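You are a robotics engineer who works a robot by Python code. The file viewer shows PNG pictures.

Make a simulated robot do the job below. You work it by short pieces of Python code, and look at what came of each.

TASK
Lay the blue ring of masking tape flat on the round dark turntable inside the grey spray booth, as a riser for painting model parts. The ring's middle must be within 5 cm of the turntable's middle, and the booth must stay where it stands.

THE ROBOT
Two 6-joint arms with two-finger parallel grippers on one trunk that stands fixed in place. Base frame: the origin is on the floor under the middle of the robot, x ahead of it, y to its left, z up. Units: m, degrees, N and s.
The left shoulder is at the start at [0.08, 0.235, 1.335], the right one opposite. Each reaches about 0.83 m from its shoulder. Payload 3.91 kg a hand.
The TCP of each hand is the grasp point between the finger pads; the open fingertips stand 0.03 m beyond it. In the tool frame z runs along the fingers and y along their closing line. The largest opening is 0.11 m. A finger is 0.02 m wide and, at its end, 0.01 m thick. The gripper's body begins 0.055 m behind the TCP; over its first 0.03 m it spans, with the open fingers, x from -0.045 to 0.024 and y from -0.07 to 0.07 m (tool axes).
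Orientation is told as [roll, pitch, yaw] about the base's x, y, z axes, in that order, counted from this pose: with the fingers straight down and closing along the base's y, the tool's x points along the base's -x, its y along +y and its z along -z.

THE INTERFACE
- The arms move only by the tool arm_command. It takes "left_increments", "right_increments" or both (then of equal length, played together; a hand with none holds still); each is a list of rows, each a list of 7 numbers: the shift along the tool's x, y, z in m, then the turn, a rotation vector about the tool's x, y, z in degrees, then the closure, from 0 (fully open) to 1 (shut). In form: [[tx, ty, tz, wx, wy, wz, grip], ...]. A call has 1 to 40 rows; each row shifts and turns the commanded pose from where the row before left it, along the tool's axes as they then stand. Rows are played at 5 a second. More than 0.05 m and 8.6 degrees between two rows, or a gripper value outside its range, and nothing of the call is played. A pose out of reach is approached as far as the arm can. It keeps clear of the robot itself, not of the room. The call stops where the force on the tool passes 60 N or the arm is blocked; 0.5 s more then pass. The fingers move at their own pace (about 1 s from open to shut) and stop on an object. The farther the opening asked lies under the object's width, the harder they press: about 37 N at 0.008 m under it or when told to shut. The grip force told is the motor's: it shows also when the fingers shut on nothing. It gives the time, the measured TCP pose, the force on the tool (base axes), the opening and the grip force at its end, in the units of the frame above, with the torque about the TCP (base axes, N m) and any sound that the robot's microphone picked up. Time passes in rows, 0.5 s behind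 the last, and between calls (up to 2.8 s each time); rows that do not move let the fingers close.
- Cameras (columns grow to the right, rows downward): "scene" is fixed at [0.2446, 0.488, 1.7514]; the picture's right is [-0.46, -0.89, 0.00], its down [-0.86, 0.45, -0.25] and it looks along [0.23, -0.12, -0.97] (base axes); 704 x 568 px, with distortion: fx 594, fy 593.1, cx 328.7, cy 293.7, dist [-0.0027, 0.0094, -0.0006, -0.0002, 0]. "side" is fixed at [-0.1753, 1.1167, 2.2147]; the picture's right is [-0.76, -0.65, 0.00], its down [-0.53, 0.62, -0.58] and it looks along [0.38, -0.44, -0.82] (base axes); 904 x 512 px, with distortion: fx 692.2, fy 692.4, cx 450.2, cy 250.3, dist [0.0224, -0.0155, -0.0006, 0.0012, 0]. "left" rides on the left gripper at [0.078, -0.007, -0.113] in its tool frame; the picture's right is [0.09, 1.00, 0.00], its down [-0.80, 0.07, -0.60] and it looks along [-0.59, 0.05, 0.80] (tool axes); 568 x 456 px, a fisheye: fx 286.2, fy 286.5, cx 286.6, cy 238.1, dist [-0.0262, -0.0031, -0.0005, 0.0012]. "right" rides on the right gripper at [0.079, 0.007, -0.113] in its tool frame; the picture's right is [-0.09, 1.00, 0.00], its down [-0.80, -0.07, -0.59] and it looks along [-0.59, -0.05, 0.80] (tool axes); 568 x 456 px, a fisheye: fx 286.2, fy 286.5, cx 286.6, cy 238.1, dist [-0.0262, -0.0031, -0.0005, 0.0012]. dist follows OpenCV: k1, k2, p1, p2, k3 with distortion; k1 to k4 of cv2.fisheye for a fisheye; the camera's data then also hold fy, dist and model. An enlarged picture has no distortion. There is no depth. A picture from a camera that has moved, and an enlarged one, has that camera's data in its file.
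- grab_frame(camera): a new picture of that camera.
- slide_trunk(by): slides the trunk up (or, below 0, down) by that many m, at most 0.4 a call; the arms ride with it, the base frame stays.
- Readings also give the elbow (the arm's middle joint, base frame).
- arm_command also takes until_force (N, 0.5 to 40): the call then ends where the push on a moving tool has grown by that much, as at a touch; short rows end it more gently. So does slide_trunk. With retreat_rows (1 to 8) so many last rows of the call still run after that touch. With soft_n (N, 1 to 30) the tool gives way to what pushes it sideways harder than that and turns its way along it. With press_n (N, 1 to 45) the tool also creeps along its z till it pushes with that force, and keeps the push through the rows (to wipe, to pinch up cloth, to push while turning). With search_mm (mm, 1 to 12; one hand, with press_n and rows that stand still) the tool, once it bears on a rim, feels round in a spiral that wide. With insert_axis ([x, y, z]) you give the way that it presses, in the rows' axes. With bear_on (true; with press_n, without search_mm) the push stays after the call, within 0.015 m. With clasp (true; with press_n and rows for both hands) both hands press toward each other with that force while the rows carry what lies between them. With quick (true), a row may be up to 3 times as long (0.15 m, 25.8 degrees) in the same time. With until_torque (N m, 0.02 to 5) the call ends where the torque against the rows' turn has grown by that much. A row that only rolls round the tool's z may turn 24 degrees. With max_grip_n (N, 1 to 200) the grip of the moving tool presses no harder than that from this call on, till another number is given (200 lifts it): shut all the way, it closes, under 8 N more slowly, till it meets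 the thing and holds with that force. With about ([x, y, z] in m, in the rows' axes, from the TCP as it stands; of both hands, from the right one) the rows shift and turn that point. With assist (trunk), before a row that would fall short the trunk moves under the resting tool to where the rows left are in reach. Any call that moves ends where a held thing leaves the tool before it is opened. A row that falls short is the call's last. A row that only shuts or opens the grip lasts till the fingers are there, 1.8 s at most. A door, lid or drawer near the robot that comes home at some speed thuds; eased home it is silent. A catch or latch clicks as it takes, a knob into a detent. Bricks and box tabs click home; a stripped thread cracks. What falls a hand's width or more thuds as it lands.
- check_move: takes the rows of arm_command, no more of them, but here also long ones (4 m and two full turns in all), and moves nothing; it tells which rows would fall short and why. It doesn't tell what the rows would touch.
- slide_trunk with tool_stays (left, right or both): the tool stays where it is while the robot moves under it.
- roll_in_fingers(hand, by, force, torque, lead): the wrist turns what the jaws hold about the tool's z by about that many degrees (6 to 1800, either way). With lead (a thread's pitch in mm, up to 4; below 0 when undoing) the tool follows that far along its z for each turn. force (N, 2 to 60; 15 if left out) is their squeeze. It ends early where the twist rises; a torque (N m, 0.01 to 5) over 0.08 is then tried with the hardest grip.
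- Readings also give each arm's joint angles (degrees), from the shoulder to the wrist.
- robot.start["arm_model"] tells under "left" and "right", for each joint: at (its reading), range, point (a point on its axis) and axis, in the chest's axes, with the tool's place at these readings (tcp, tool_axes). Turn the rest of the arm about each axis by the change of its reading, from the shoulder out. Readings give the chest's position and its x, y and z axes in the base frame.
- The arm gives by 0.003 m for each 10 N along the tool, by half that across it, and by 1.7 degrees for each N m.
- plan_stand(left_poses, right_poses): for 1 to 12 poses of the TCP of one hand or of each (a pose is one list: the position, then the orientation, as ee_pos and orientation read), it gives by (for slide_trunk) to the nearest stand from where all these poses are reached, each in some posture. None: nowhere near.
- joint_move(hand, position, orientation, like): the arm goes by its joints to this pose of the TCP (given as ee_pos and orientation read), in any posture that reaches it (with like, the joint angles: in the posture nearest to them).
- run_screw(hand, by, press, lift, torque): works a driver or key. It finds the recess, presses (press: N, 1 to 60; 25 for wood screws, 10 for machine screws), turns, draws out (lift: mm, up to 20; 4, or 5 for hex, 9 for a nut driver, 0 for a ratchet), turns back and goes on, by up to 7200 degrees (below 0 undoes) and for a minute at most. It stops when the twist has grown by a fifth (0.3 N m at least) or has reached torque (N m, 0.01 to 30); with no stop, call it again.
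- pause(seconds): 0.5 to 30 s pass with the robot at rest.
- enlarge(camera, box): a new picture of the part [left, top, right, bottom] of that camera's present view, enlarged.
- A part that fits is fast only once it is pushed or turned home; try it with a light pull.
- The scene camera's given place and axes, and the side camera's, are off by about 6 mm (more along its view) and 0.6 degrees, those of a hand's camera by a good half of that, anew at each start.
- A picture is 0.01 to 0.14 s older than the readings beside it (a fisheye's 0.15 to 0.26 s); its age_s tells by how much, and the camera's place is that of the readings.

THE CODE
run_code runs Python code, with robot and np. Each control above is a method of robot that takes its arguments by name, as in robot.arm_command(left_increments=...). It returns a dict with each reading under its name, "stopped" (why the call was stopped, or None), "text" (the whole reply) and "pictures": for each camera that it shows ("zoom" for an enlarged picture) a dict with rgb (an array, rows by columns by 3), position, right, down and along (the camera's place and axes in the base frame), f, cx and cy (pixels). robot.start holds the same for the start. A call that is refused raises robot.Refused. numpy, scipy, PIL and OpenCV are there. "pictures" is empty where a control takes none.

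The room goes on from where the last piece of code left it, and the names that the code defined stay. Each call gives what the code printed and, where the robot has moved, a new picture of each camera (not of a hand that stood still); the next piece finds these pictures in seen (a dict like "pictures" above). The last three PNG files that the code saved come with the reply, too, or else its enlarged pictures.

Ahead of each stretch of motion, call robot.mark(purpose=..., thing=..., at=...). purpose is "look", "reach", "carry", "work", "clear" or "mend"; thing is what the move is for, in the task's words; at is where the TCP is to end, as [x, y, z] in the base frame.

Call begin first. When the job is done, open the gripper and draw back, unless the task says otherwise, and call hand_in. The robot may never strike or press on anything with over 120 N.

Request:
begin()

```text
The code runs in /workdir/runs/start0.
clock: 0.0
left_ee_pos: [0.3703, 0.4718, 1.0551]
left_orientation: [-0.1, 0.2, -0.1]
left_contact_force: [0.2, 0.1, -0.1]
left_ft_torque: [0.0, 0.01, -0.05]
left_gripper_width: 0.1103
left_gripper_force: 0.0
left_joint angles: [-1.9, 71.4, 0.0, 115.2, 72.1, -96.0, 23.5]
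left_elbow: [0.0938, 0.5652, 1.2224]
right_ee_pos: [0.5945, 0.0585, 1.0604]
right_orientation: [-0.1, 0.1, 0.0]
right_contact_force: [0.3, 0.0, -0.3]
right_ft_torque: [-0.01, 0.02, 0.03]
right_gripper_width: 0.1099
right_gripper_force: 0.0
right_joint angles: [57.6, -20.8, 0.0, 57.1, -5.9, -112.1, 27.0]
right_elbow: [0.3473, -0.0718, 1.1634]
trunk travel left (down, up): [-0.83, 0.11]
chest position: [0.0045, 0.0031, 1.3355]
chest axes: [[1.0, -0.0002, -0.0037], [0.0002, 1.0, -0.0028], [0.0037, 0.0028, 1.0]]
at 0 s; pictures: scene, right, left, side
```

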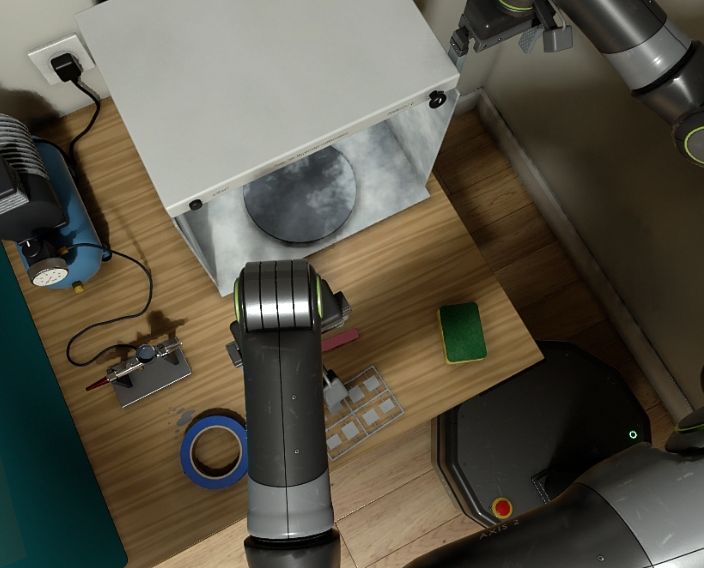

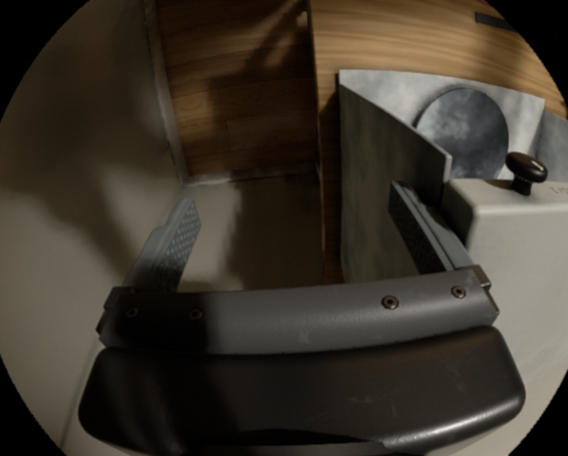

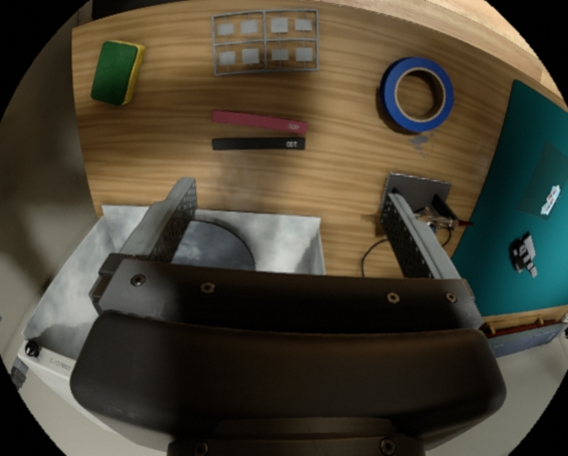

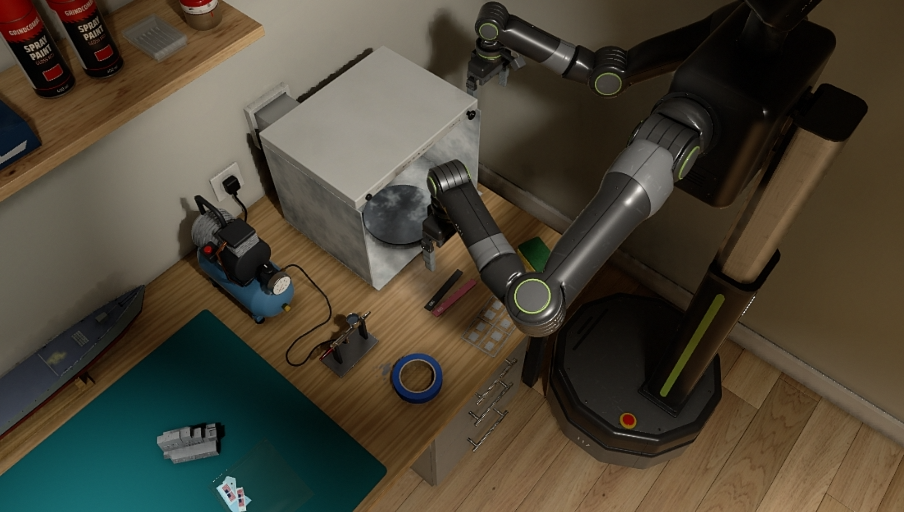

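```python
import numpy as np, cv2
from PIL import Image
S=robot.start
print(S.keys())
for k,p in S['pictures'].items():
    print(k,{a:(b if a!='rgb' else b.shape) for a,b in p.items()})
print(S['arm_model'])
z1=robot.enlarge(camera='scene',box=[150,380,290,520])
z2=robot.enlarge(camera='side',box=[360,330,470,430])
z3=robot.enlarge(camera='side',box=[240,30,520,310])
for z in (z1,z2,z3):
    print({a:(b if a!='rgb' else b.shape) for a,b in z['pictures']['zoom'].items()})
```

```text
dict_keys(['stopped', 'text', 'clock', 'left_ee_pos', 'left_orientation', 'left_contact_force', 'left_ft_torque', 'left_gripper_width', 'left_gripper_force', 'left_joint angles', 'left_elbow', 'right_ee_pos', 'right_orientation', 'right_contact_force', 'right_ft_torque', 'right_gripper_width', 'right_gripper_force', 'right_joint angles', 'right_elbow', 'trunk travel left (down, up)', 'chest position', 'chest axes', 'pictures', 'arm_model'])
scene {'position': array([0.2446, 0.488 , 1.7514]), 'right': array([-0.4628, -0.8865,  0.    ]), 'down': array([-0.8573,  0.4475, -0.2545]), 'along': array([ 0.2256, -0.1178, -0.9671]), 'f': 594.0, 'cx': 328.7, 'cy': 293.7, 'fy': 593.1, 'dist': array([-0.0027,  0.0094, -0.0006, -0.0002,  0.    ]), 'model': 'radial', 'age_s': 0.101, 'rgb': (568, 704, 3)}
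right {'position': array([0.5172, 0.0662, 1.1729]), 'right': array([ 8.890e-02,  9.961e-01, -5.000e-04]), 'down': array([ 0.8018, -0.0712,  0.5933]), 'along': array([ 0.591 , -0.0531, -0.805 ]), 'f': 286.2, 'cx': 286.6, 'cy': 238.1, 'fy': 286.5, 'dist': array([-0.0262, -0.0031, -0.0005,  0.0012]), 'model': 'fisheye', 'age_s': 0.212, 'rgb': (456, 568, 3)}
left {'position': array([0.2928, 0.4644, 1.1673]), 'right': array([-0.0873,  0.9962, -0.0013]), 'down': array([0.8018, 0.0711, 0.5934]), 'along': array([ 0.5912,  0.0508, -0.805 ]), 'f': 286.2, 'cx': 286.6, 'cy': 238.1, 'fy': 286.5, 'dist': array([-0.0262, -0.0031, -0.0005,  0.0012]), 'model': 'fisheye', 'age_s': 0.213, 'rgb': (456, 568, 3)}
side {'position': array([-0.1753,  1.1167,  2.2147]), 'right': array([-0.7609, -0.6489,  0.    ]), 'down': array([-0.5294,  0.6208, -0.5783]), 'along': array([ 0.3752, -0.44  , -0.8158]), 'f': 692.2, 'cx': 450.2, 'cy': 250.3, 'fy': 692.4, 'dist': array([ 0.0224, -0.0155, -0.0006,  0.0012,  0.    ]), 'model': 'radial', 'age_s': 0.097, 'rgb': (512, 904, 3)}
{'left': {'at': [-1.94, 71.38, 0.0, 115.25, 72.15, -96.0, 23.48], 'range': [[-66.0, 170.0], [-23.0, 147.0], [0.0, 0.0], [2.0, 144.0], [-164.0, 164.0], [-115.0, 115.0], [-172.0, 172.0]], 'point': [[0.0751, 0.1612, 0.0009], [0.0745, 0.2312, 0.0011], [0.0727, 0.3308, -0.0321], [0.0884, 0.5634, -0.1102], [0.1812, 0.5438, -0.1061], [0.3609, 0.4655, -0.0847], [0.3613, 0.4657, -0.1397]], 'axis': [[0.0009, -0.9682, -0.2501], [0.9995, 0.0085, -0.0292], [0.0, 0.0, 0.0], [-0.025, -0.3168, -0.9482], [-0.9114, 0.3969, -0.1086], [-0.3986, -0.9171, -0.0064], [-0.0062, -0.0043, 1.0]], 'slides': [False, False, False, False, False, False, False], 'tcp': [0.3621, 0.4663, -0.2747], 'tool_axes': [[-1.0, 0.0002, -0.0062], [0.0001, 1.0, 0.0043], [0.0062,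 0.0043, -1.0]]}, 'right': {'at': [57.63, -20.76, 0.0, 57.07, -5.91, -112.08, 26.96], 'range': [[-66.0, 170.0], [-23.0, 147.0], [0.0, 0.0], [2.0, 144.0], [-164.0, 164.0], [-115.0, 115.0], [-172.0, 172.0]], 'point': [[0.0751, -0.1688, 0.0], [0.0897, -0.2368, 0.0077], [0.1625, -0.1895, -0.0514], [0.3429, -0.0751, -0.1729], [0.4252, -0.031, -0.1557], [0.5877, 0.0515, -0.0802], [0.588, 0.0517, -0.1352]], 'axis': [[-0.0009, -0.9696, 0.2447], [-0.5323, -0.2067, -0.8209], [0.0, 0.0, 0.0], [0.4859, -0.8687, -0.0963], [0.8236, 0.4182, 0.3831], [0.4531, -0.8914, -0.0012], [0.0063, 0.0045, -1.0]], 'slides': [False, False, False, False, False, False, False], 'tcp': [0.5889, 0.0523, -0.2702], 'tool_axes': [[-1.0, 0.0003, -0.0063], [0.0003, 1.0, 0.0045], [0.0063, 0.0045, -1.0]]}}
{'position': array([0.2446, 0.488 , 1.7514]), 'right': array([-0.4628, -0.8865,  0.    ]), 'down': array([-0.8573,  0.4475, -0.2545]), 'along': array([ 0.2256, -0.1178, -0.9671]), 'f': 2409.0, 'cx': 792.9, 'cy': -350.6, 'age_s': 0.101, 'rgb': (570, 704, 3)}
{'position': array([-0.1753,  1.1167,  2.2147]), 'right': array([-0.7609, -0.6489,  0.    ]), 'down': array([-0.5294,  0.6208, -0.5783]), 'along': array([ 0.3752, -0.44  , -0.8158]), 'f': 3557.0, 'cx': 632.9, 'cy': -409.5, 'age_s': 0.097, 'rgb': (513, 904, 3)}
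{'position': array([-0.1753,  1.1167,  2.2147]), 'right': array([-0.7609, -0.6489,  0.    ]), 'down': array([-0.5294,  0.6208, -0.5783]), 'along': array([ 0.3752, -0.44  , -0.8158]), 'f': 1270.8, 'cx': 580.7, 'cy': 403.3, 'age_s': 0.097, 'rgb': (513, 904, 3)}
at 0 s; pictures: 002_zoom.png, 003_zoom.png, 004_zoom.png
```

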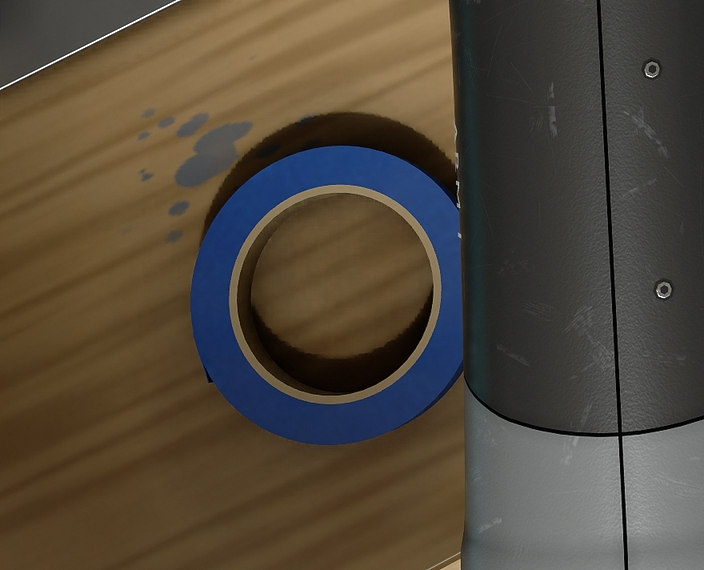

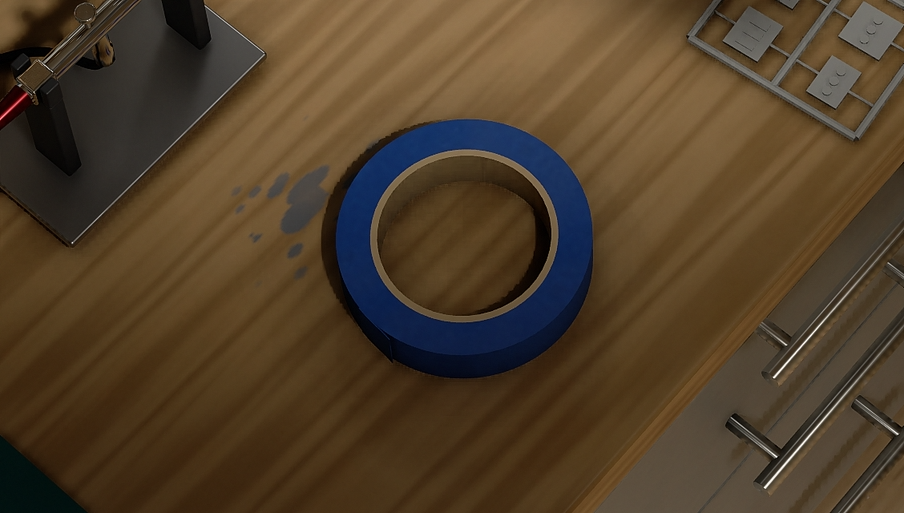

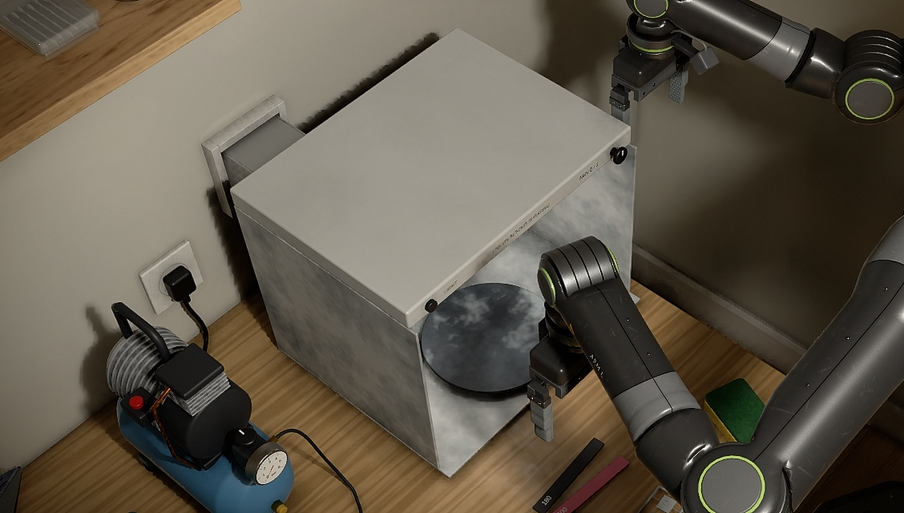

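```python
def ray(p,u,v):
    x=(u-p['cx'])/p['f']; y=(v-p['cy'])/p.get('fy',p['f'])
    m=p.get('model')
    if m=='radial':
        K=np.array([[p['f'],0,p['cx']],[0,p['fy'],p['cy']],[0,0,1]])
        x,y=cv2.undistortPoints(np.array([[[u,v]]],float),K,np.array(p['dist']))[0,0]
    elif m=='fisheye':
        K=np.array([[p['f'],0,p['cx']],[0,p['fy'],p['cy']],[0,0,1]])
        x,y=cv2.fisheye.undistortPoints(np.array([[[u,v]]],float),K,np.array(p['dist']))[0,0]
    d=x*np.array(p['right'])+y*np.array(p['down'])+np.array(p['along'])
    return np.array(p['position']),d/np.linalg.norm(d)
def proj(p,X):
    X=np.atleast_2d(X)-np.array(p['position'])
    c=np.stack([X@p['right'],X@p['down'],X@p['along']],1)
    K=np.array([[p['f'],0,p['cx']],[0,p.get('fy',p['f']),p['cy']],[0,0,1]])
    m=p.get('model')
    if m=='fisheye':
        return cv2.fisheye.projectPoints(c[None],np.zeros(3),np.zeros(3),K,np.array(p['dist']))[0][0]
    return cv2.projectPoints(c,np.zeros(3),np.zeros(3),K,np.array(p['dist']) if m else None)[0][:,0]
def tri(*obs):
    A=np.zeros((3,3));b=np.zeros(3);rs=[]
    for p,u,v in obs:
        o,d=ray(p,u,v);M=np.eye(3)-np.outer(d,d);A+=M;b+=M@o;rs.append((o,M))
    X=np.linalg.solve(A,b)
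    return X.round(4),[round(float(np.linalg.norm(M@(X-o))),4) for o,M in rs]
def onz(p,u,v,z):
    o,d=ray(p,u,v);return o+d*(z-o[2])/d[2]
P=S['pictures']
Z1,Z2,Z3=[z['pictures']['zoom'] for z in (z1,z2,z3)]
print('ring top',tri((Z1,335,294),(Z2,464,236)), tri((Z1,335,294),(Z2,464,236),(P['left'],420,94)))
print('stain',tri((Z1,179,208),(Z2,295,250)))
Z4=robot.enlarge(camera='scene',box=[150,60,480,320])['pictures']['zoom']
Z5=robot.enlarge(camera='right',box=[320,40,568,240])['pictures']['zoom']
Z6=robot.enlarge(camera='left',box=[340,30,500,170])['pictures']['zoom']
```

```text
ring top (array([0.3234, 0.6499, 0.7629]), [0.0018, 0.0018]) (array([0.3167, 0.6521, 0.7787]), [0.008, 0.002, 0.0072])
stain (array([0.3856, 0.6963, 0.7379]), [0.0021, 0.0021])
at 0 s; pictures: 005_zoom.png, 006_zoom.png, 007_zoom.png
```

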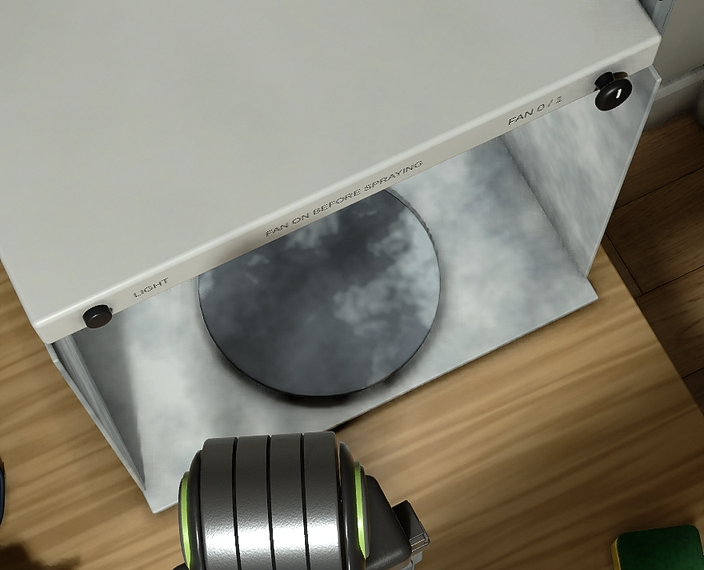

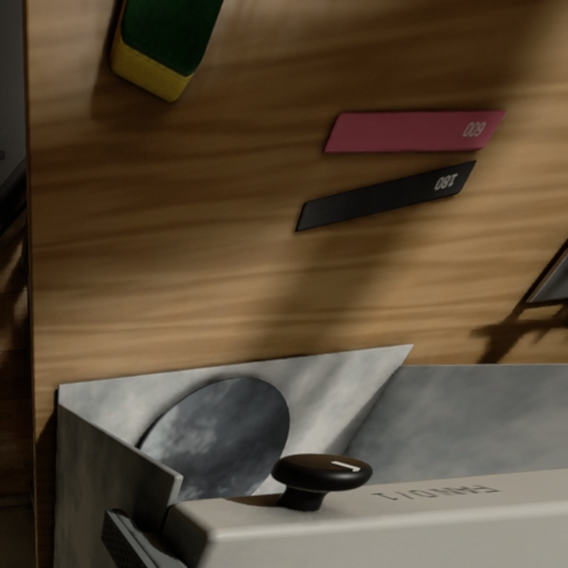

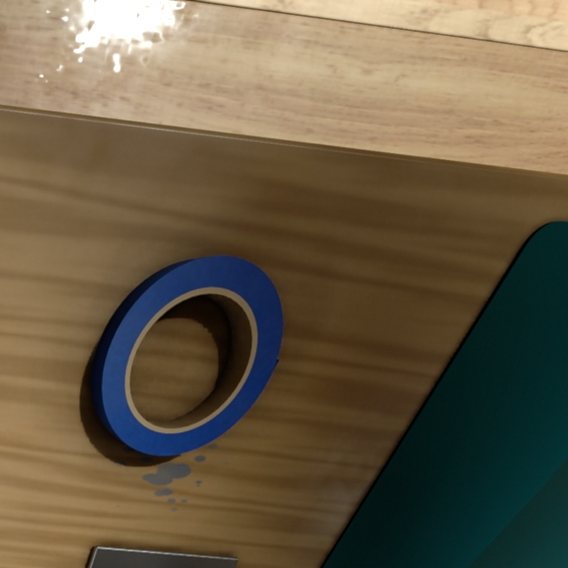

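```python
for Z in (Z5,Z6): print({a:(b if a!='rgb' else b.shape) for a,b in Z.items()})
print('stain',tri((Z1,179,208),(Z2,295,250),(Z6,200,458)))
print('floor FL',tri((Z4,154,513),(Z3,449,478),(Z5,413,345),(P['left'],321,217)))
print('floor FR',tri((Z4,598,296),(Z3,641,298),(Z5,59,385),(P['left'],102,205)))
print('roof FL top',tri((Z4,36,327),(Z3,408,315)))
print('roof FR top',tri((Z4,660,36),(Z3,630,127),(Z5,212,535)))
print('roof FL bottom',tri((Z4,47,344),(Z3,409,328)))
print('wall FR top',tri((Z4,660,79),(Z3,635,147),(Z5,180,476)))
print('knob',tri((Z4,614,95),(Z3,621,154),(Z5,322,468)))
print('light',tri((Z4,97,317),(Z3,432,305)))
print('black stick',tri((Z3,595,438),(Z5,296,231),(P['left'],212,150)))
print('pink stick',tri((Z3,629,463),(Z5,341,113),(P['left'],214,110)))
```

```text
{'position': array([0.5172, 0.0662, 1.1729]), 'right': array([ 8.890e-02,  9.961e-01, -5.000e-04]), 'down': array([ 0.8018, -0.0712,  0.5933]), 'along': array([ 0.591 , -0.0531, -0.805 ]), 'f': 263.6, 'cx': 2.6, 'cy': 565.0, 'age_s': 0.212, 'rgb': (568, 568, 3)}
{'position': array([0.2928, 0.4644, 1.1673]), 'right': array([-0.0873,  0.9962, -0.0013]), 'down': array([0.8018, 0.0711, 0.5934]), 'along': array([ 0.5912,  0.0508, -0.805 ]), 'f': 499.7, 'cx': -96.6, 'cy': 668.8, 'age_s': 0.213, 'rgb': (568, 568, 3)}
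stain (array([0.3777, 0.6988, 0.756 ]), [0.009, 0.002, 0.0076])
floor FL (array([0.5413, 0.5404, 0.7736]), [0.013, 0.0058, 0.0061, 0.006])
floor FR (array([0.543 , 0.1331, 0.7714]), [0.0107, 0.0025, 0.0056, 0.0062])
roof FL top (array([0.5903, 0.5319, 1.0661]), [0.0021, 0.0021])
roof FR top (array([0.5739, 0.1344, 1.093 ]), [0.0072, 0.0054, 0.004])
roof FL bottom (array([0.5911, 0.5323, 1.0408]), [0.0011, 0.0011])
wall FR top (array([0.5625, 0.1348, 1.0655]), [0.0071, 0.0063, 0.0044])
knob (array([0.5577, 0.1717, 1.0821]), [0.006, 0.005, 0.0044])
light (array([0.5847, 0.4982, 1.0573]), [0.0014, 0.0014])
black stick (array([0.4347, 0.3658, 0.7674]), [0.0035, 0.0027, 0.001])
pink stick (array([0.3722, 0.3679, 0.7684]), [0.0042, 0.0044, 0.0005])
at 0 s; pictures: none, as the robot has not moved
```

```python
Z7=robot.enlarge(camera='side',box=[400,200,560,360])['pictures']['zoom']
Z8=robot.enlarge(camera='scene',box=[300,270,560,480])['pictures']['zoom']
Z9=robot.enlarge(camera='left',box=[60,0,340,230])['pictures']['zoom']
```

```text
at 0 s; pictures: 008_zoom.png, 009_zoom.png, 010_zoom.png
```

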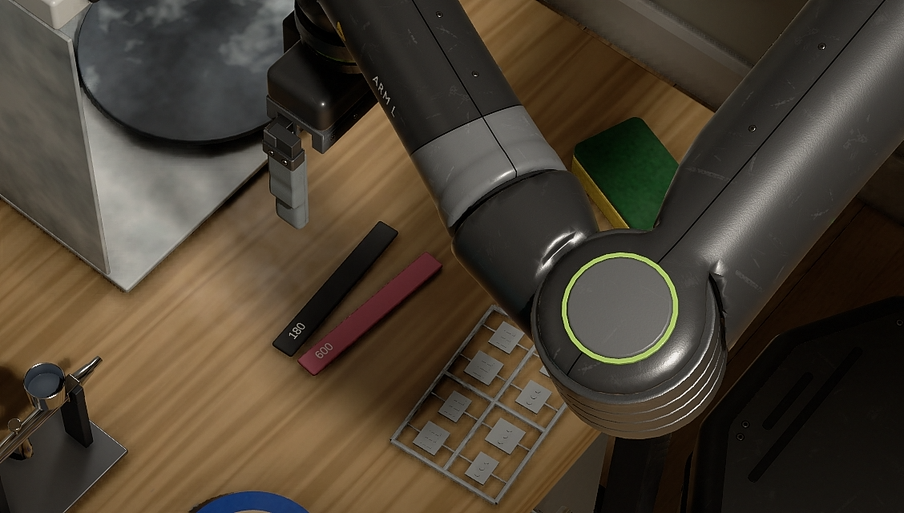

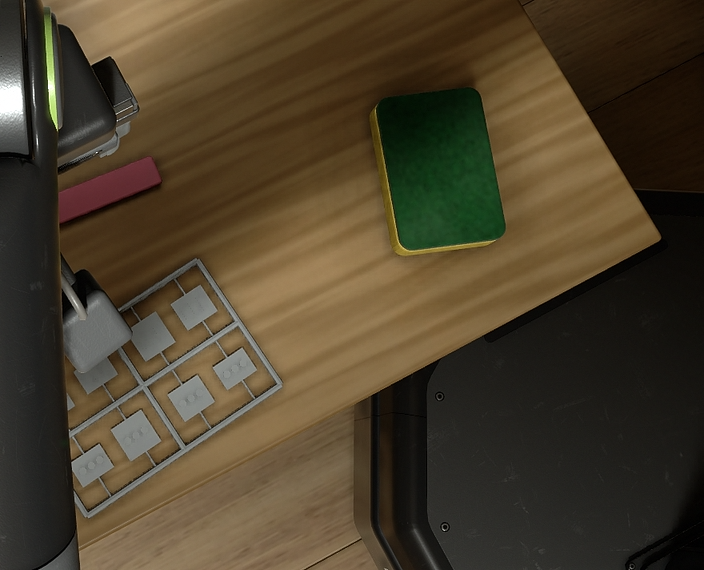

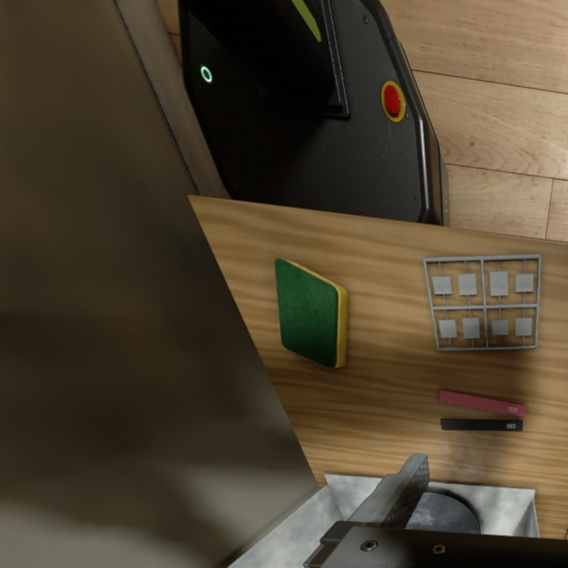

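```python
from scipy.optimize import least_squares
from scipy.spatial.transform import Rotation as Rot
cam={id(Z1):'scene',id(Z2):'side',id(Z3):'side',id(Z4):'scene',id(Z5):'right',id(Z6):'left',id(Z7):'side',id(Z8):'scene',id(Z9):'left'}
for k in P: cam[id(P[k])]=k
pts={
'stain':[(Z1,179,208),(Z2,295,250),(Z6,200,458)],
'floorFL':[(Z4,154,513),(Z7,128,291),(Z5,413,345),(Z9,534,489)],
'floorFR':[(Z4,598,296),(Z3,641,298),(Z5,59,385),(Z9,325,474)],
'roofFL':[(Z4,36,327),(Z3,408,315)],
'roofFR':[(Z4,660,36),(Z3,630,127),(Z5,212,535)],
'roofFLb':[(Z4,47,344),(Z3,409,328)],
'wallFR':[(Z4,660,79),(Z3,635,147),(Z5,180,476)],
'knob':[(Z4,614,95),(Z3,621,154),(Z5,322,468)],
'light':[(Z4,97,317),(Z3,432,305)],
'black':[(Z7,381,221),(Z5,296,231),(Z9,442,429)],
'pink':[(Z7,442,265),(Z5,341,113),(Z9,440,390),(Z8,161,182)],
'pink2':[(Z7,425,252),(Z5,325,152),(Z9,440,402),(Z8,151,156)],
'sprueNL':[(Z7,496,503),(Z8,87,517),(Z9,540,255)],
'sprueFL':[(Z7,391,441),(Z9,537,348)],
'sprueNR':[(Z8,282,384),(Z9,424,258)],
'sprueFR':[(Z8,198,259),(Z9,437,350),(Z7,495,306)],
'tablecorner':[(Z8,661,239),(Z9,188,195)],
'estop':[(P['scene'],502,508),(P['side'],628,420),(Z9,392,101)],
'led':[(P['scene'],633,434.5),(Z9,207,73)],
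'ringtop':[(Z1,335,294),(Z2,464,236)],
}
names=['scene','side','left','right']
def corr(p,c):
    q=dict(p);R=Rot.from_rotvec(c[3:]).as_matrix()
    q['position']=np.array(p['position'])+c[:3]
    for a in('right','down','along'):q[a]=R@np.array(p[a])
    return q
X0=np.array([tri(*o)[0] for o in pts.values()])
def res(x):
    C=x[:24].reshape(4,6);X=x[24:].reshape(-1,3);r=[]
    for i,n in enumerate(names):
        s=1 if i<2 else .55
        r+=list(C[i,:3]/(.005*s))+list(C[i,3:]/np.radians(.45*s))
    for Xi,o in zip(X,pts.values()):
        for p,u,v in o:
            n=cam[id(p)];q=corr(p,C[names.index(n)]);oo,d=ray(q,u,v)
            e=(Xi-oo)/np.linalg.norm(Xi-oo)
            r+=list(np.cross(d,e)/(0.001 if n in('scene','side') else .003))
    return np.array(r)
sol=least_squares(res,np.r_[np.zeros(24),X0.ravel()],loss='soft_l1',x_scale=0.01)
C=sol.x[:24].reshape(4,6);X=dict(zip(pts,sol.x[24:].reshape(-1,3)))
print(sol.cost);print(C[:,:3].round(4),np.degrees(C[:,3:]).round(2))
for k,v in X.items():print(k,v.round(4))
def cc(p,n=None): return corr(p,C[names.index(n or cam[id(p)])])
```

```text
8.976250189848209
[[-0.0018  0.0038 -0.0001]
 [-0.0001 -0.0015 -0.0006]
 [-0.0011 -0.0003  0.0035]
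 [ 0.002  -0.0002 -0.0027]] [[ 0.18  0.57  0.54]
 [ 0.01  0.1  -0.08]
 [-0.01 -0.02 -0.09]
 [-0.14 -0.14 -0.12]]
stain [0.3703 0.7006 0.7621]
floorFL [0.5395 0.5416 0.7694]
floorFR [0.5411 0.1341 0.7689]
roofFL [0.5722 0.54   1.085 ]
roofFR [0.573  0.1357 1.0883]
roofFLb [0.5723 0.5404 1.0602]
wallFR [0.5612 0.1358 1.0601]
knob [0.5566 0.1737 1.0764]
light [0.5662 0.5073 1.077 ]
black [0.4357 0.3641 0.763 ]
pink [0.3729 0.3654 0.7641]
pink2 [0.3908 0.3637 0.7635]
sprueNL [0.2148 0.4976 0.7643]
sprueFL [0.3059 0.5085 0.7635]
sprueNR [0.2301 0.3589 0.769 ]
sprueFR [0.3204 0.3664 0.7617]
tablecorner [0.2011 0.1056 0.7604]
estop [-0.0765  0.1924  0.2696]
led [-0.079  -0.1833  0.2586]
ringtop [0.3102 0.6547 0.7853]
at 0 s; pictures: none, as the robot has not moved
```

```python
Z10=robot.enlarge(camera='scene',box=[230,130,370,255])['pictures']['zoom'];cam[id(Z10)]='scene'
Z11=robot.enlarge(camera='side',box=[350,170,450,260])['pictures']['zoom'];cam[id(Z11)]='side'
Z12=robot.enlarge(camera='right',box=[400,70,530,190])['pictures']['zoom'];cam[id(Z12)]='right'
```

```text
at 0 s; pictures: 011_zoom.png, 012_zoom.png, 013_zoom.png
```

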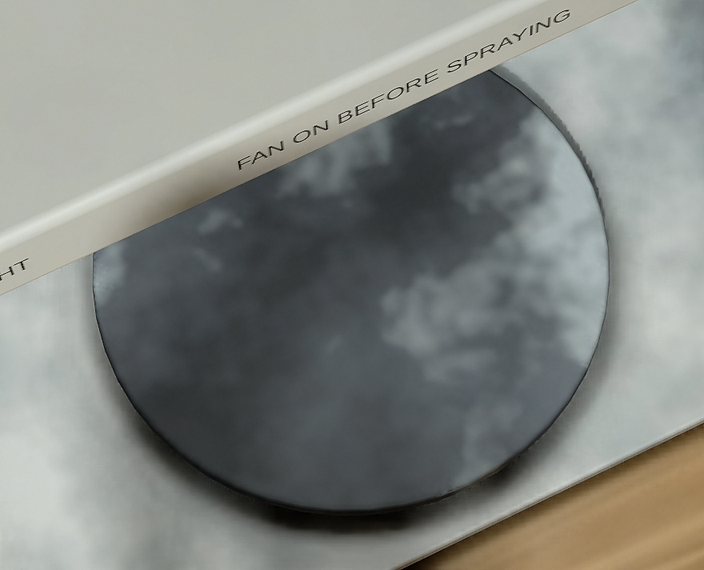

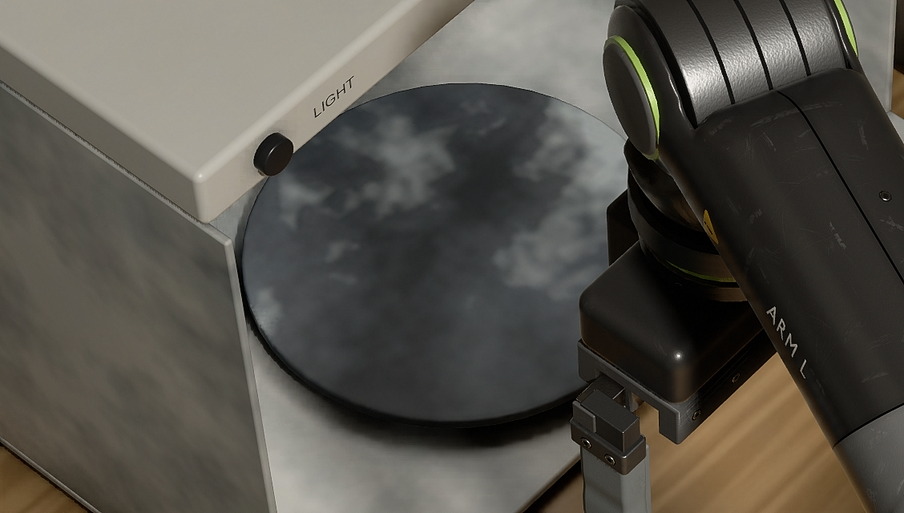

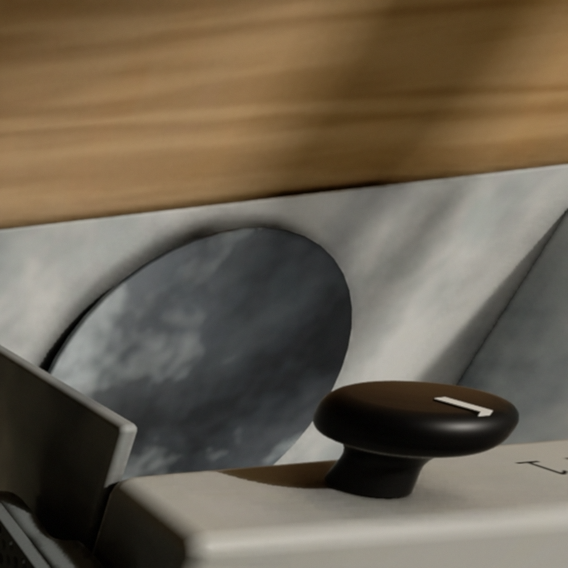

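```python
def fitc(obs,x0):
    def r(x):
        return [np.linalg.norm(onz(cc(p),u,v,x[2])[:2]-x[:2])-x[3] for p,l in obs for u,v in l]
    s=least_squares(r,x0);return s.x.round(4),np.abs(s.fun).max().round(4)
tt=[(Z10,[(94,270),(118,380),(200,468),(340,508),(470,482),(585,375),(609,270),(580,162),(510,83)]),
(Z11,[(243,260),(262,190),(370,99),(470,83),(570,103),(620,135),(275,350),(350,402),(450,421),(550,402)]),
(Z12,[(260,227),(320,247),(351,310),(338,375),(180,246),(100,303),(55,362),(285,455)])]
print('turntable',fitc(tt,[.65,.34,.79,.1]),fitc(tt[:2],[.65,.34,.79,.1]))
ro=[(Z1,[(191,300),(338,146),(335,444),(230,195),(235,402),(440,190)]),(Z2,[(336,238),(465,119),(593,232),(464,355)]),(Z6,[(218,256),(283,325),(165,456),(102,385)])]
ri=[(Z1,[(237,296),(338,193),(433,290),(333,395)]),(Z2,[(377,237),(465,155),(552,232),(464,316)]),(Z6,[(210,293),(252,340),(172,428),(130,383)])]
print('outer',fitc(ro,[.31,.65,.785,.06]),'inner',fitc(ri,[.31,.65,.785,.04]))
# ring height from side view: vertical seam
a=onz(cc(Z2),390,334,.785)
for h in(.018,.02,.024,.025,.03):print(h,proj(cc(Z2),a-[0,0,h]))
# other things
for n,(u,v,z) in {'stand corner':(266,55,.765),'stand corner2':(72,245,.765)}.items(): print(n,onz(cc(Z2),u,v,z))
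print('airbrush cup',tri((cc(Z7),44,380),(cc(P['scene']),146,353)))
print('airbrush tip',tri((cc(Z7),101,358),(cc(P['scene']),181,341)))
print('roof back',onz(cc(Z3),232,190,1.086),onz(cc(Z3),457,29,1.086))
```

```text
turntable (array([0.6512, 0.3386, 0.7877, 0.0994]), np.float64(0.0015)) (array([0.6511, 0.3387, 0.7878, 0.0992]), np.float64(0.0011))
outer (array([0.3105, 0.6543, 0.7865, 0.0558]), np.float64(0.0015)) inner (array([0.3102, 0.6544, 0.7867, 0.038 ]), np.float64(0.0005))
0.018 [[392.31631969 351.0353261 ]]
0.02 [[392.56572435 352.8946602 ]]
0.024 [[393.06295123 356.60153121]]
0.025 [[393.18692949 357.5258003 ]]
0.03 [[393.80486047 362.13253123]]
stand corner [0.44618948 0.64013615 0.765     ]
stand corner2 [0.44620076 0.76365586 0.765     ]
airbrush cup (array([0.4815, 0.6733, 0.8735]), [0.0002, 0.0002])
airbrush tip (array([0.4815, 0.6238, 0.8404]), [0.0017, 0.0017])
roof back [0.87620621 0.5401206  1.086     ] [0.87723581 0.1373449  1.086     ]
at 0 s; pictures: none, as the robot has not moved
```

```python
R0=np.diag([-1.,1,-1])
def Rof(o): return Rot.from_euler('xyz',o,degrees=True).as_matrix()@R0
def rows_from(p,R,poses):
    out=[];p=np.array(p,float)
    for q,Q,g in poses:
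        out.append([*map(float,R.T@(np.array(q)-p)),*map(float,Rot.from_matrix(R.T@Q).as_rotvec(degrees=True)),float(g)])
        p,R=np.array(q,float),Q
    return out
cur=S
for yaw in (0,20):
    Rz=Rot.from_euler('z',yaw,degrees=True).as_matrix()
    G=np.array([.3103,.6544,.795])+Rz@[-.012,-.047,0]
    Rg=Rof([0,-40,yaw]);Rp=Rof([0,-40,0])
    poses=[(G+Rz@[-.02,0,.07],Rg,.55),(G,Rg,.55),(G+[0,0,.06],Rg,1),([.42,.33,.855],Rp,1),([.639,.292,.85],Rp,1),([.639,.292,.82],Rp,1),([.62,.292,.865],Rp,.6),([.42,.3,.9],Rp,.6)]
    r=robot.check_move(left_increments=rows_from(cur['left_ee_pos'],Rof(cur['left_orientation']),poses))
    print(yaw,r['text'])
# arm model: where will the elbow and wrist be
am=S['arm_model']['left'];cp=np.array(S['chest position']);CA=np.array(S['chest axes']).T
def fk(q):
    pts_=[np.array(a) for a in am['point']]+[np.array(am['tcp'])];ax=[np.array(a) for a in am['axis']];T=np.array(am['tool_axes']).T
    for i in range(7):
        if i==2: continue
        R=Rot.from_rotvec(ax[i]/np.linalg.norm(ax[i])*np.radians(q[i]-am['at'][i])).as_matrix()
        for j in range(i+1,8): pts_[j]=pts_[i]+R@(pts_[j]-pts_[i])
        for j in range(i+1,7): ax[j]=R@ax[j]
        T=R@T
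    return [cp+CA@a for a in pts_],CA@T
def ik(p,R,q0):
    def r(q):
        a,T=fk(q);return np.r_[a[-1]-p,.2*Rot.from_matrix(T@R.T).as_rotvec(),q[2]]
    return least_squares(r,q0).x
q=np.array(am['at'])
for p,R,g in poses:
    q=ik(np.array(p),R,q);a,_=fk(q);print(np.round(p,3),q.round(0),'elbow',a[3].round(3),'wrist',a[5].round(3))
```

```text
0 every row is in reach
20 every row is in reach
[0.296 0.599 0.865] [-33.  55.  -0.  92.  33. -22.  32.] elbow [-0.058  0.512  1.168] wrist [0.182 0.558 1.011]
[0.315 0.606 0.795] [-23.  45.  -0.  76.  47. -19.   6.] elbow [-0.024  0.476  1.102] wrist [0.2   0.564 0.941]
[0.315 0.606 0.855] [-29.  53.  -0.  88.  38. -23.  25.] elbow [-0.042  0.507  1.15 ] wrist [0.2   0.564 1.001]
[0.42  0.33  0.855] [-14.  16.   0. 107.  15. -53.   2.] elbow [0.007 0.331 1.006] wrist [0.298 0.33  1.001]
[0.639 0.292 0.85 ] [ 21.  11.   0.  68.  10. -49.   1.] elbow [0.227 0.293 1.021] wrist [0.517 0.292 0.996]
[0.639 0.292 0.82 ] [ 21.  10.   0.  61.  11. -43.   0.] elbow [0.232 0.289 1.023] wrist [0.517 0.292 0.966]
[0.62  0.292 0.865] [ 17.  11.  -0.  76.  10. -53.   2.] elbow [0.207 0.296 1.014] wrist [0.498 0.292 1.011]
[0.42 0.3  0.9 ] [-14.  12.   0. 117.  11. -63.   3.] elbow [0.011 0.308 0.999] wrist [0.298 0.3   1.046]
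at 0 s; pictures: scene, side
```

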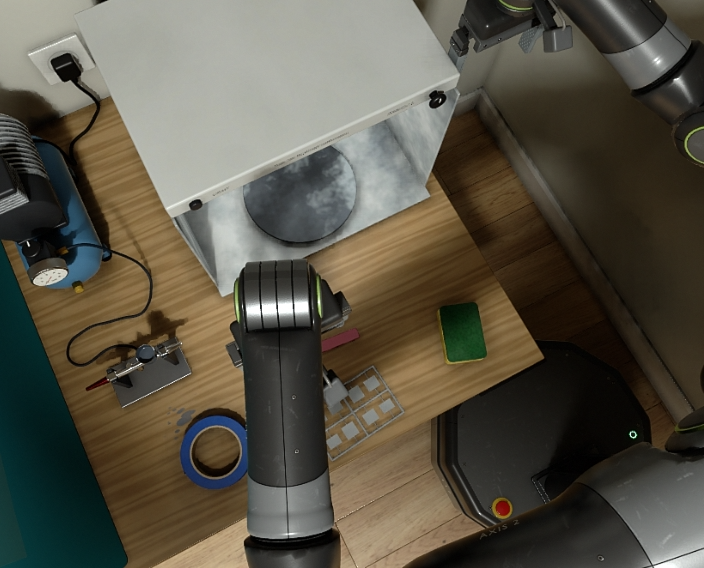

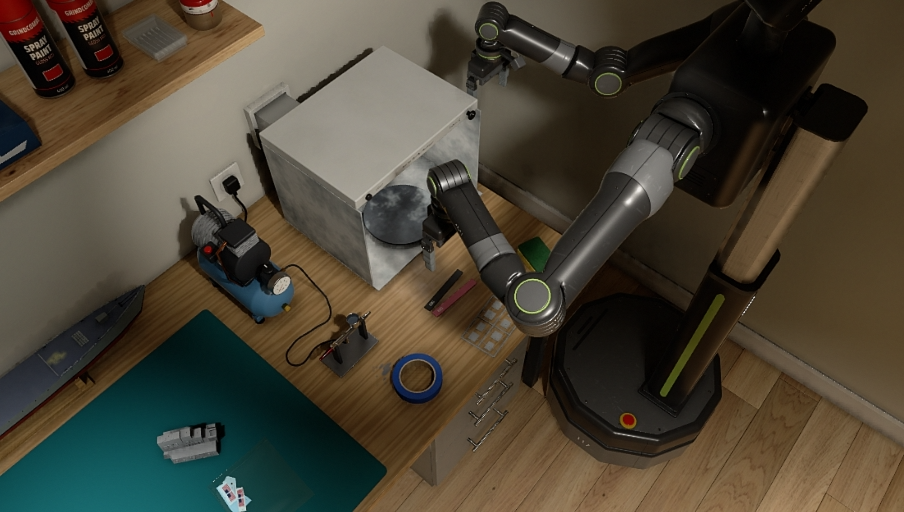

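```python
from scipy.spatial.transform import Slerp
from scipy.special import comb
def bez(ctrl,n,ease=True):
    ctrl=np.array(ctrl,float);m=len(ctrl)-1;t=np.linspace(0,1,400)
    B=sum(comb(m,i)*(t**i*(1-t)**(m-i))[:,None]*ctrl[i] for i in range(m+1))
    L=np.r_[0,np.cumsum(np.linalg.norm(np.diff(B,axis=0),axis=1))];L/=L[-1]
    s=np.arange(1,n+1)/n
    if ease:s=s*s*(3-2*s)
    return np.stack([np.interp(s,L,B[:,k]) for k in range(3)],1),s
def path(ctrl,Ra,Rb,ga,gb,n):
    B,s=bez(ctrl,n);sl=Slerp([0,1],Rot.from_matrix([Ra,Rb]))
    return [(b,sl(min(1,x)).as_matrix(),ga+(gb-ga)*x) for b,x in zip(B,s)]
for tilt in (35,40):
  for yaw in (-10,0,10,20,30):
    Rz=Rot.from_euler('z',yaw,degrees=True).as_matrix()
    G=np.array([.3103,.6544,.795])+Rz@[-.012,-.047,0];Rg=Rof([0,-tilt,yaw]);Rp=Rof([0,-tilt,0])
    pp=path([S['left_ee_pos'],G+[0,0,.15],G],Rof(S['left_orientation']),Rg,0,.5,14)+path([G,G+[0,0,.09],[.36,.3,.87],[.639,.292,.85]],Rg,Rp,1,1,16)
    q=np.array(am['at']);Q=[q]
    for p,R,g in pp: q=ik(p,R,q);Q.append(q)
    Q=np.array(Q);print(tilt,yaw,np.abs(np.diff(Q,axis=0)).sum(0).round(0),Q[:,5].max().round(0),Q[14].round(0))
```

```text
35 -10 [ 97.  89.   0. 130. 125. 107. 165.] -29.0 [-21.  50.   0.  65. 103. -34. -70.]
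35 0 [ 93.  86.   0. 122. 105. 113. 132.] -26.0 [-22.  49.  -0.  70.  90. -27. -49.]
35 10 [ 88.  83.   0. 115.  81. 118.  96.] -24.0 [-22.  47.  -0.  73.  70. -24. -22.]
35 20 [ 83.  80.   0. 110.  66. 117.  60.] -25.0 [-21.  46.   0.  76.  48. -25.   6.]
35 30 [ 78.  77.   0. 107.  70. 109.  49.] -30.0 [-20.  44.  -0.  78.  31. -30.  28.]
40 -10 [100.  91.   0. 132. 149. 112. 189.] -24.0 [-22.  49.  -0.  62. 115. -33. -82.]
40 0 [ 95.  88.   0. 123. 132. 116. 158.] -21.0 [-23.  48.   0.  68. 103. -24. -63.]
40 10 [ 90.  84.   0. 115. 101. 122. 117.] -18.0 [-23.  46.  -0.  72.  79. -18. -32.]
40 20 [ 85.  81.   0. 109.  69. 122.  66.] -19.0 [-23.  45.   0.  76.  47. -19.   6.]
40 30 [ 80.  79.   0. 106.  72. 113.  58.] -24.0 [-21.  43.  -0.  78.  24. -24.  34.]
at 0 s; pictures: none, as the robot has not moved
```

```python
TILT=38;YAW=28
Rz=Rot.from_euler('z',YAW,degrees=True).as_matrix()
RC=np.array([.3103,.6544,.7866])
G=np.array([RC[0],RC[1],.795])+Rz@[-.012,-.047,0];Rg=Rof([0,-TILT,YAW]);Rp=Rof([0,-TILT,0])
PRE=G+[0,0,.06]
pp=path([S['left_ee_pos'],PRE+[0,0,.08],PRE],Rof(S['left_orientation']),Rg,0,.53,13)
rows=rows_from(S['left_ee_pos'],Rof(S['left_orientation']),pp)
a=np.array(rows);print(np.linalg.norm(a[:,:3],axis=1).max(),np.linalg.norm(a[:,3:6],axis=1).max())
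ck=robot.check_move(left_increments=rows)['text'];print(ck)
if 'every row' in ck:
    robot.mark(purpose='reach',thing='blue ring of masking tape',at=G.tolist())
    cur=robot.arm_command(left_increments=rows);print(cur['text'],PRE)
```

```text
0.029132752613102136 5.427220326736139
every row is in reach
clock: 3.7
left_ee_pos: [0.32, 0.6069, 0.8566]
left_orientation: [0.1, -38.1, 28.1]
left_contact_force: [-1.0, 0.0, -0.2]
left_ft_torque: [0.02, 0.0, 0.0]
left_gripper_width: 0.0528
left_gripper_force: 0.0
left_joint angles: [-27.8, 52.4, 0.0, 91.7, 25.8, -30.8, 41.9]
left_elbow: [-0.0361, 0.5047, 1.1463]
right_ee_pos: [0.5942, 0.0585, 1.0606]
right_orientation: [-0.1, 0.1, 0.0]
right_contact_force: [0.2, 0.3, -0.2]
right_ft_torque: [-0.01, -0.01, 0.0]
right_gripper_width: 0.1099
right_gripper_force: 0.0
right_joint angles: [57.8, -20.7, 0.0, 56.8, -5.8, -112.0, 27.0]
right_elbow: [0.3475, -0.0714, 1.1599]
left joints allow a turn about the tool's z of: [210.0, -130.0]
trunk travel left (down, up): [-0.83, 0.11]
chest position: [0.0037, 0.0044, 1.3357]
chest axes: [[1.0, 0.0, -0.0029], [0.0, 1.0, -0.0028], [0.0029, 0.0028, 1.0]] [0.32176979 0.6072678  0.855     ]
at 4 s; pictures: scene, left, side
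```

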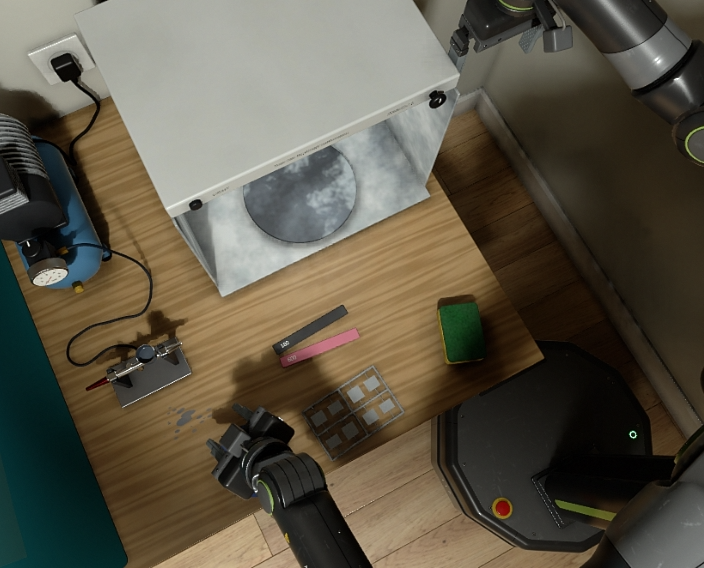

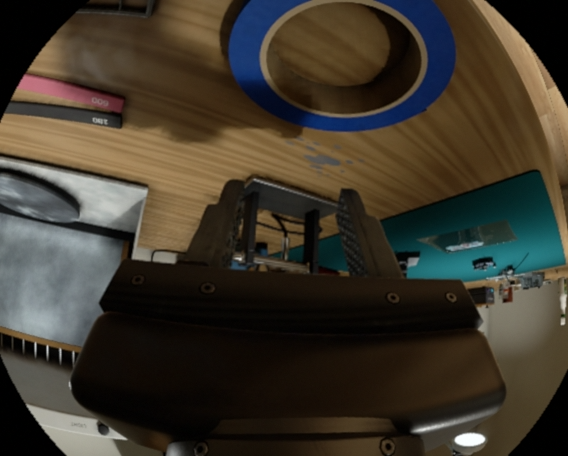

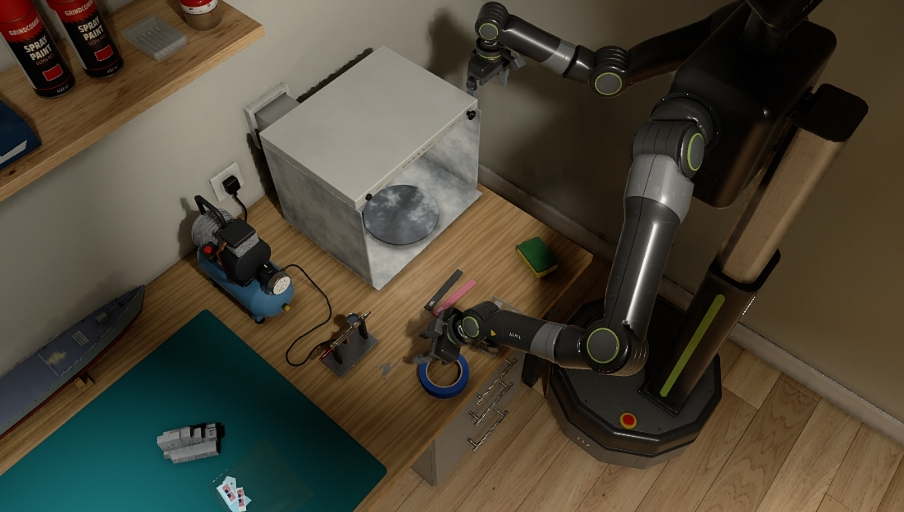

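```python
A1=robot.enlarge(camera='side',box=[390,310,510,420])['pictures']['zoom'];cam[id(A1)]='side'
A2=robot.grab_frame(camera='left')['pictures']['left'];cam[id(A2)]='left'
print({a:(b if a!='rgb' else b.shape) for a,b in A2.items()})
Image.fromarray(A1['rgb']).save('a1.png')
Image.fromarray(A2['rgb'][:180,200:480]).resize((1120,720),Image.BICUBIC).save('a2.png')
Image.fromarray(A2['rgb'][140:456,0:180]).resize((540,948),Image.BICUBIC).rotate(180).save('a3.png')
```

```text
{'position': array([0.2072, 0.5388, 0.8959]), 'right': array([-0.5327,  0.8446, -0.0537]), 'down': array([0.1983, 0.1862, 0.9623]), 'along': array([ 0.8228,  0.5019, -0.2667]), 'f': 286.2, 'cx': 286.6, 'cy': 238.1, 'fy': 286.5, 'dist': array([-0.0262, -0.0031, -0.0005,  0.0012]), 'model': 'fisheye', 'age_s': 0.211, 'rgb': (456, 568, 3)}
at 4 s; pictures: a1.png, a2.png, a3.png
```

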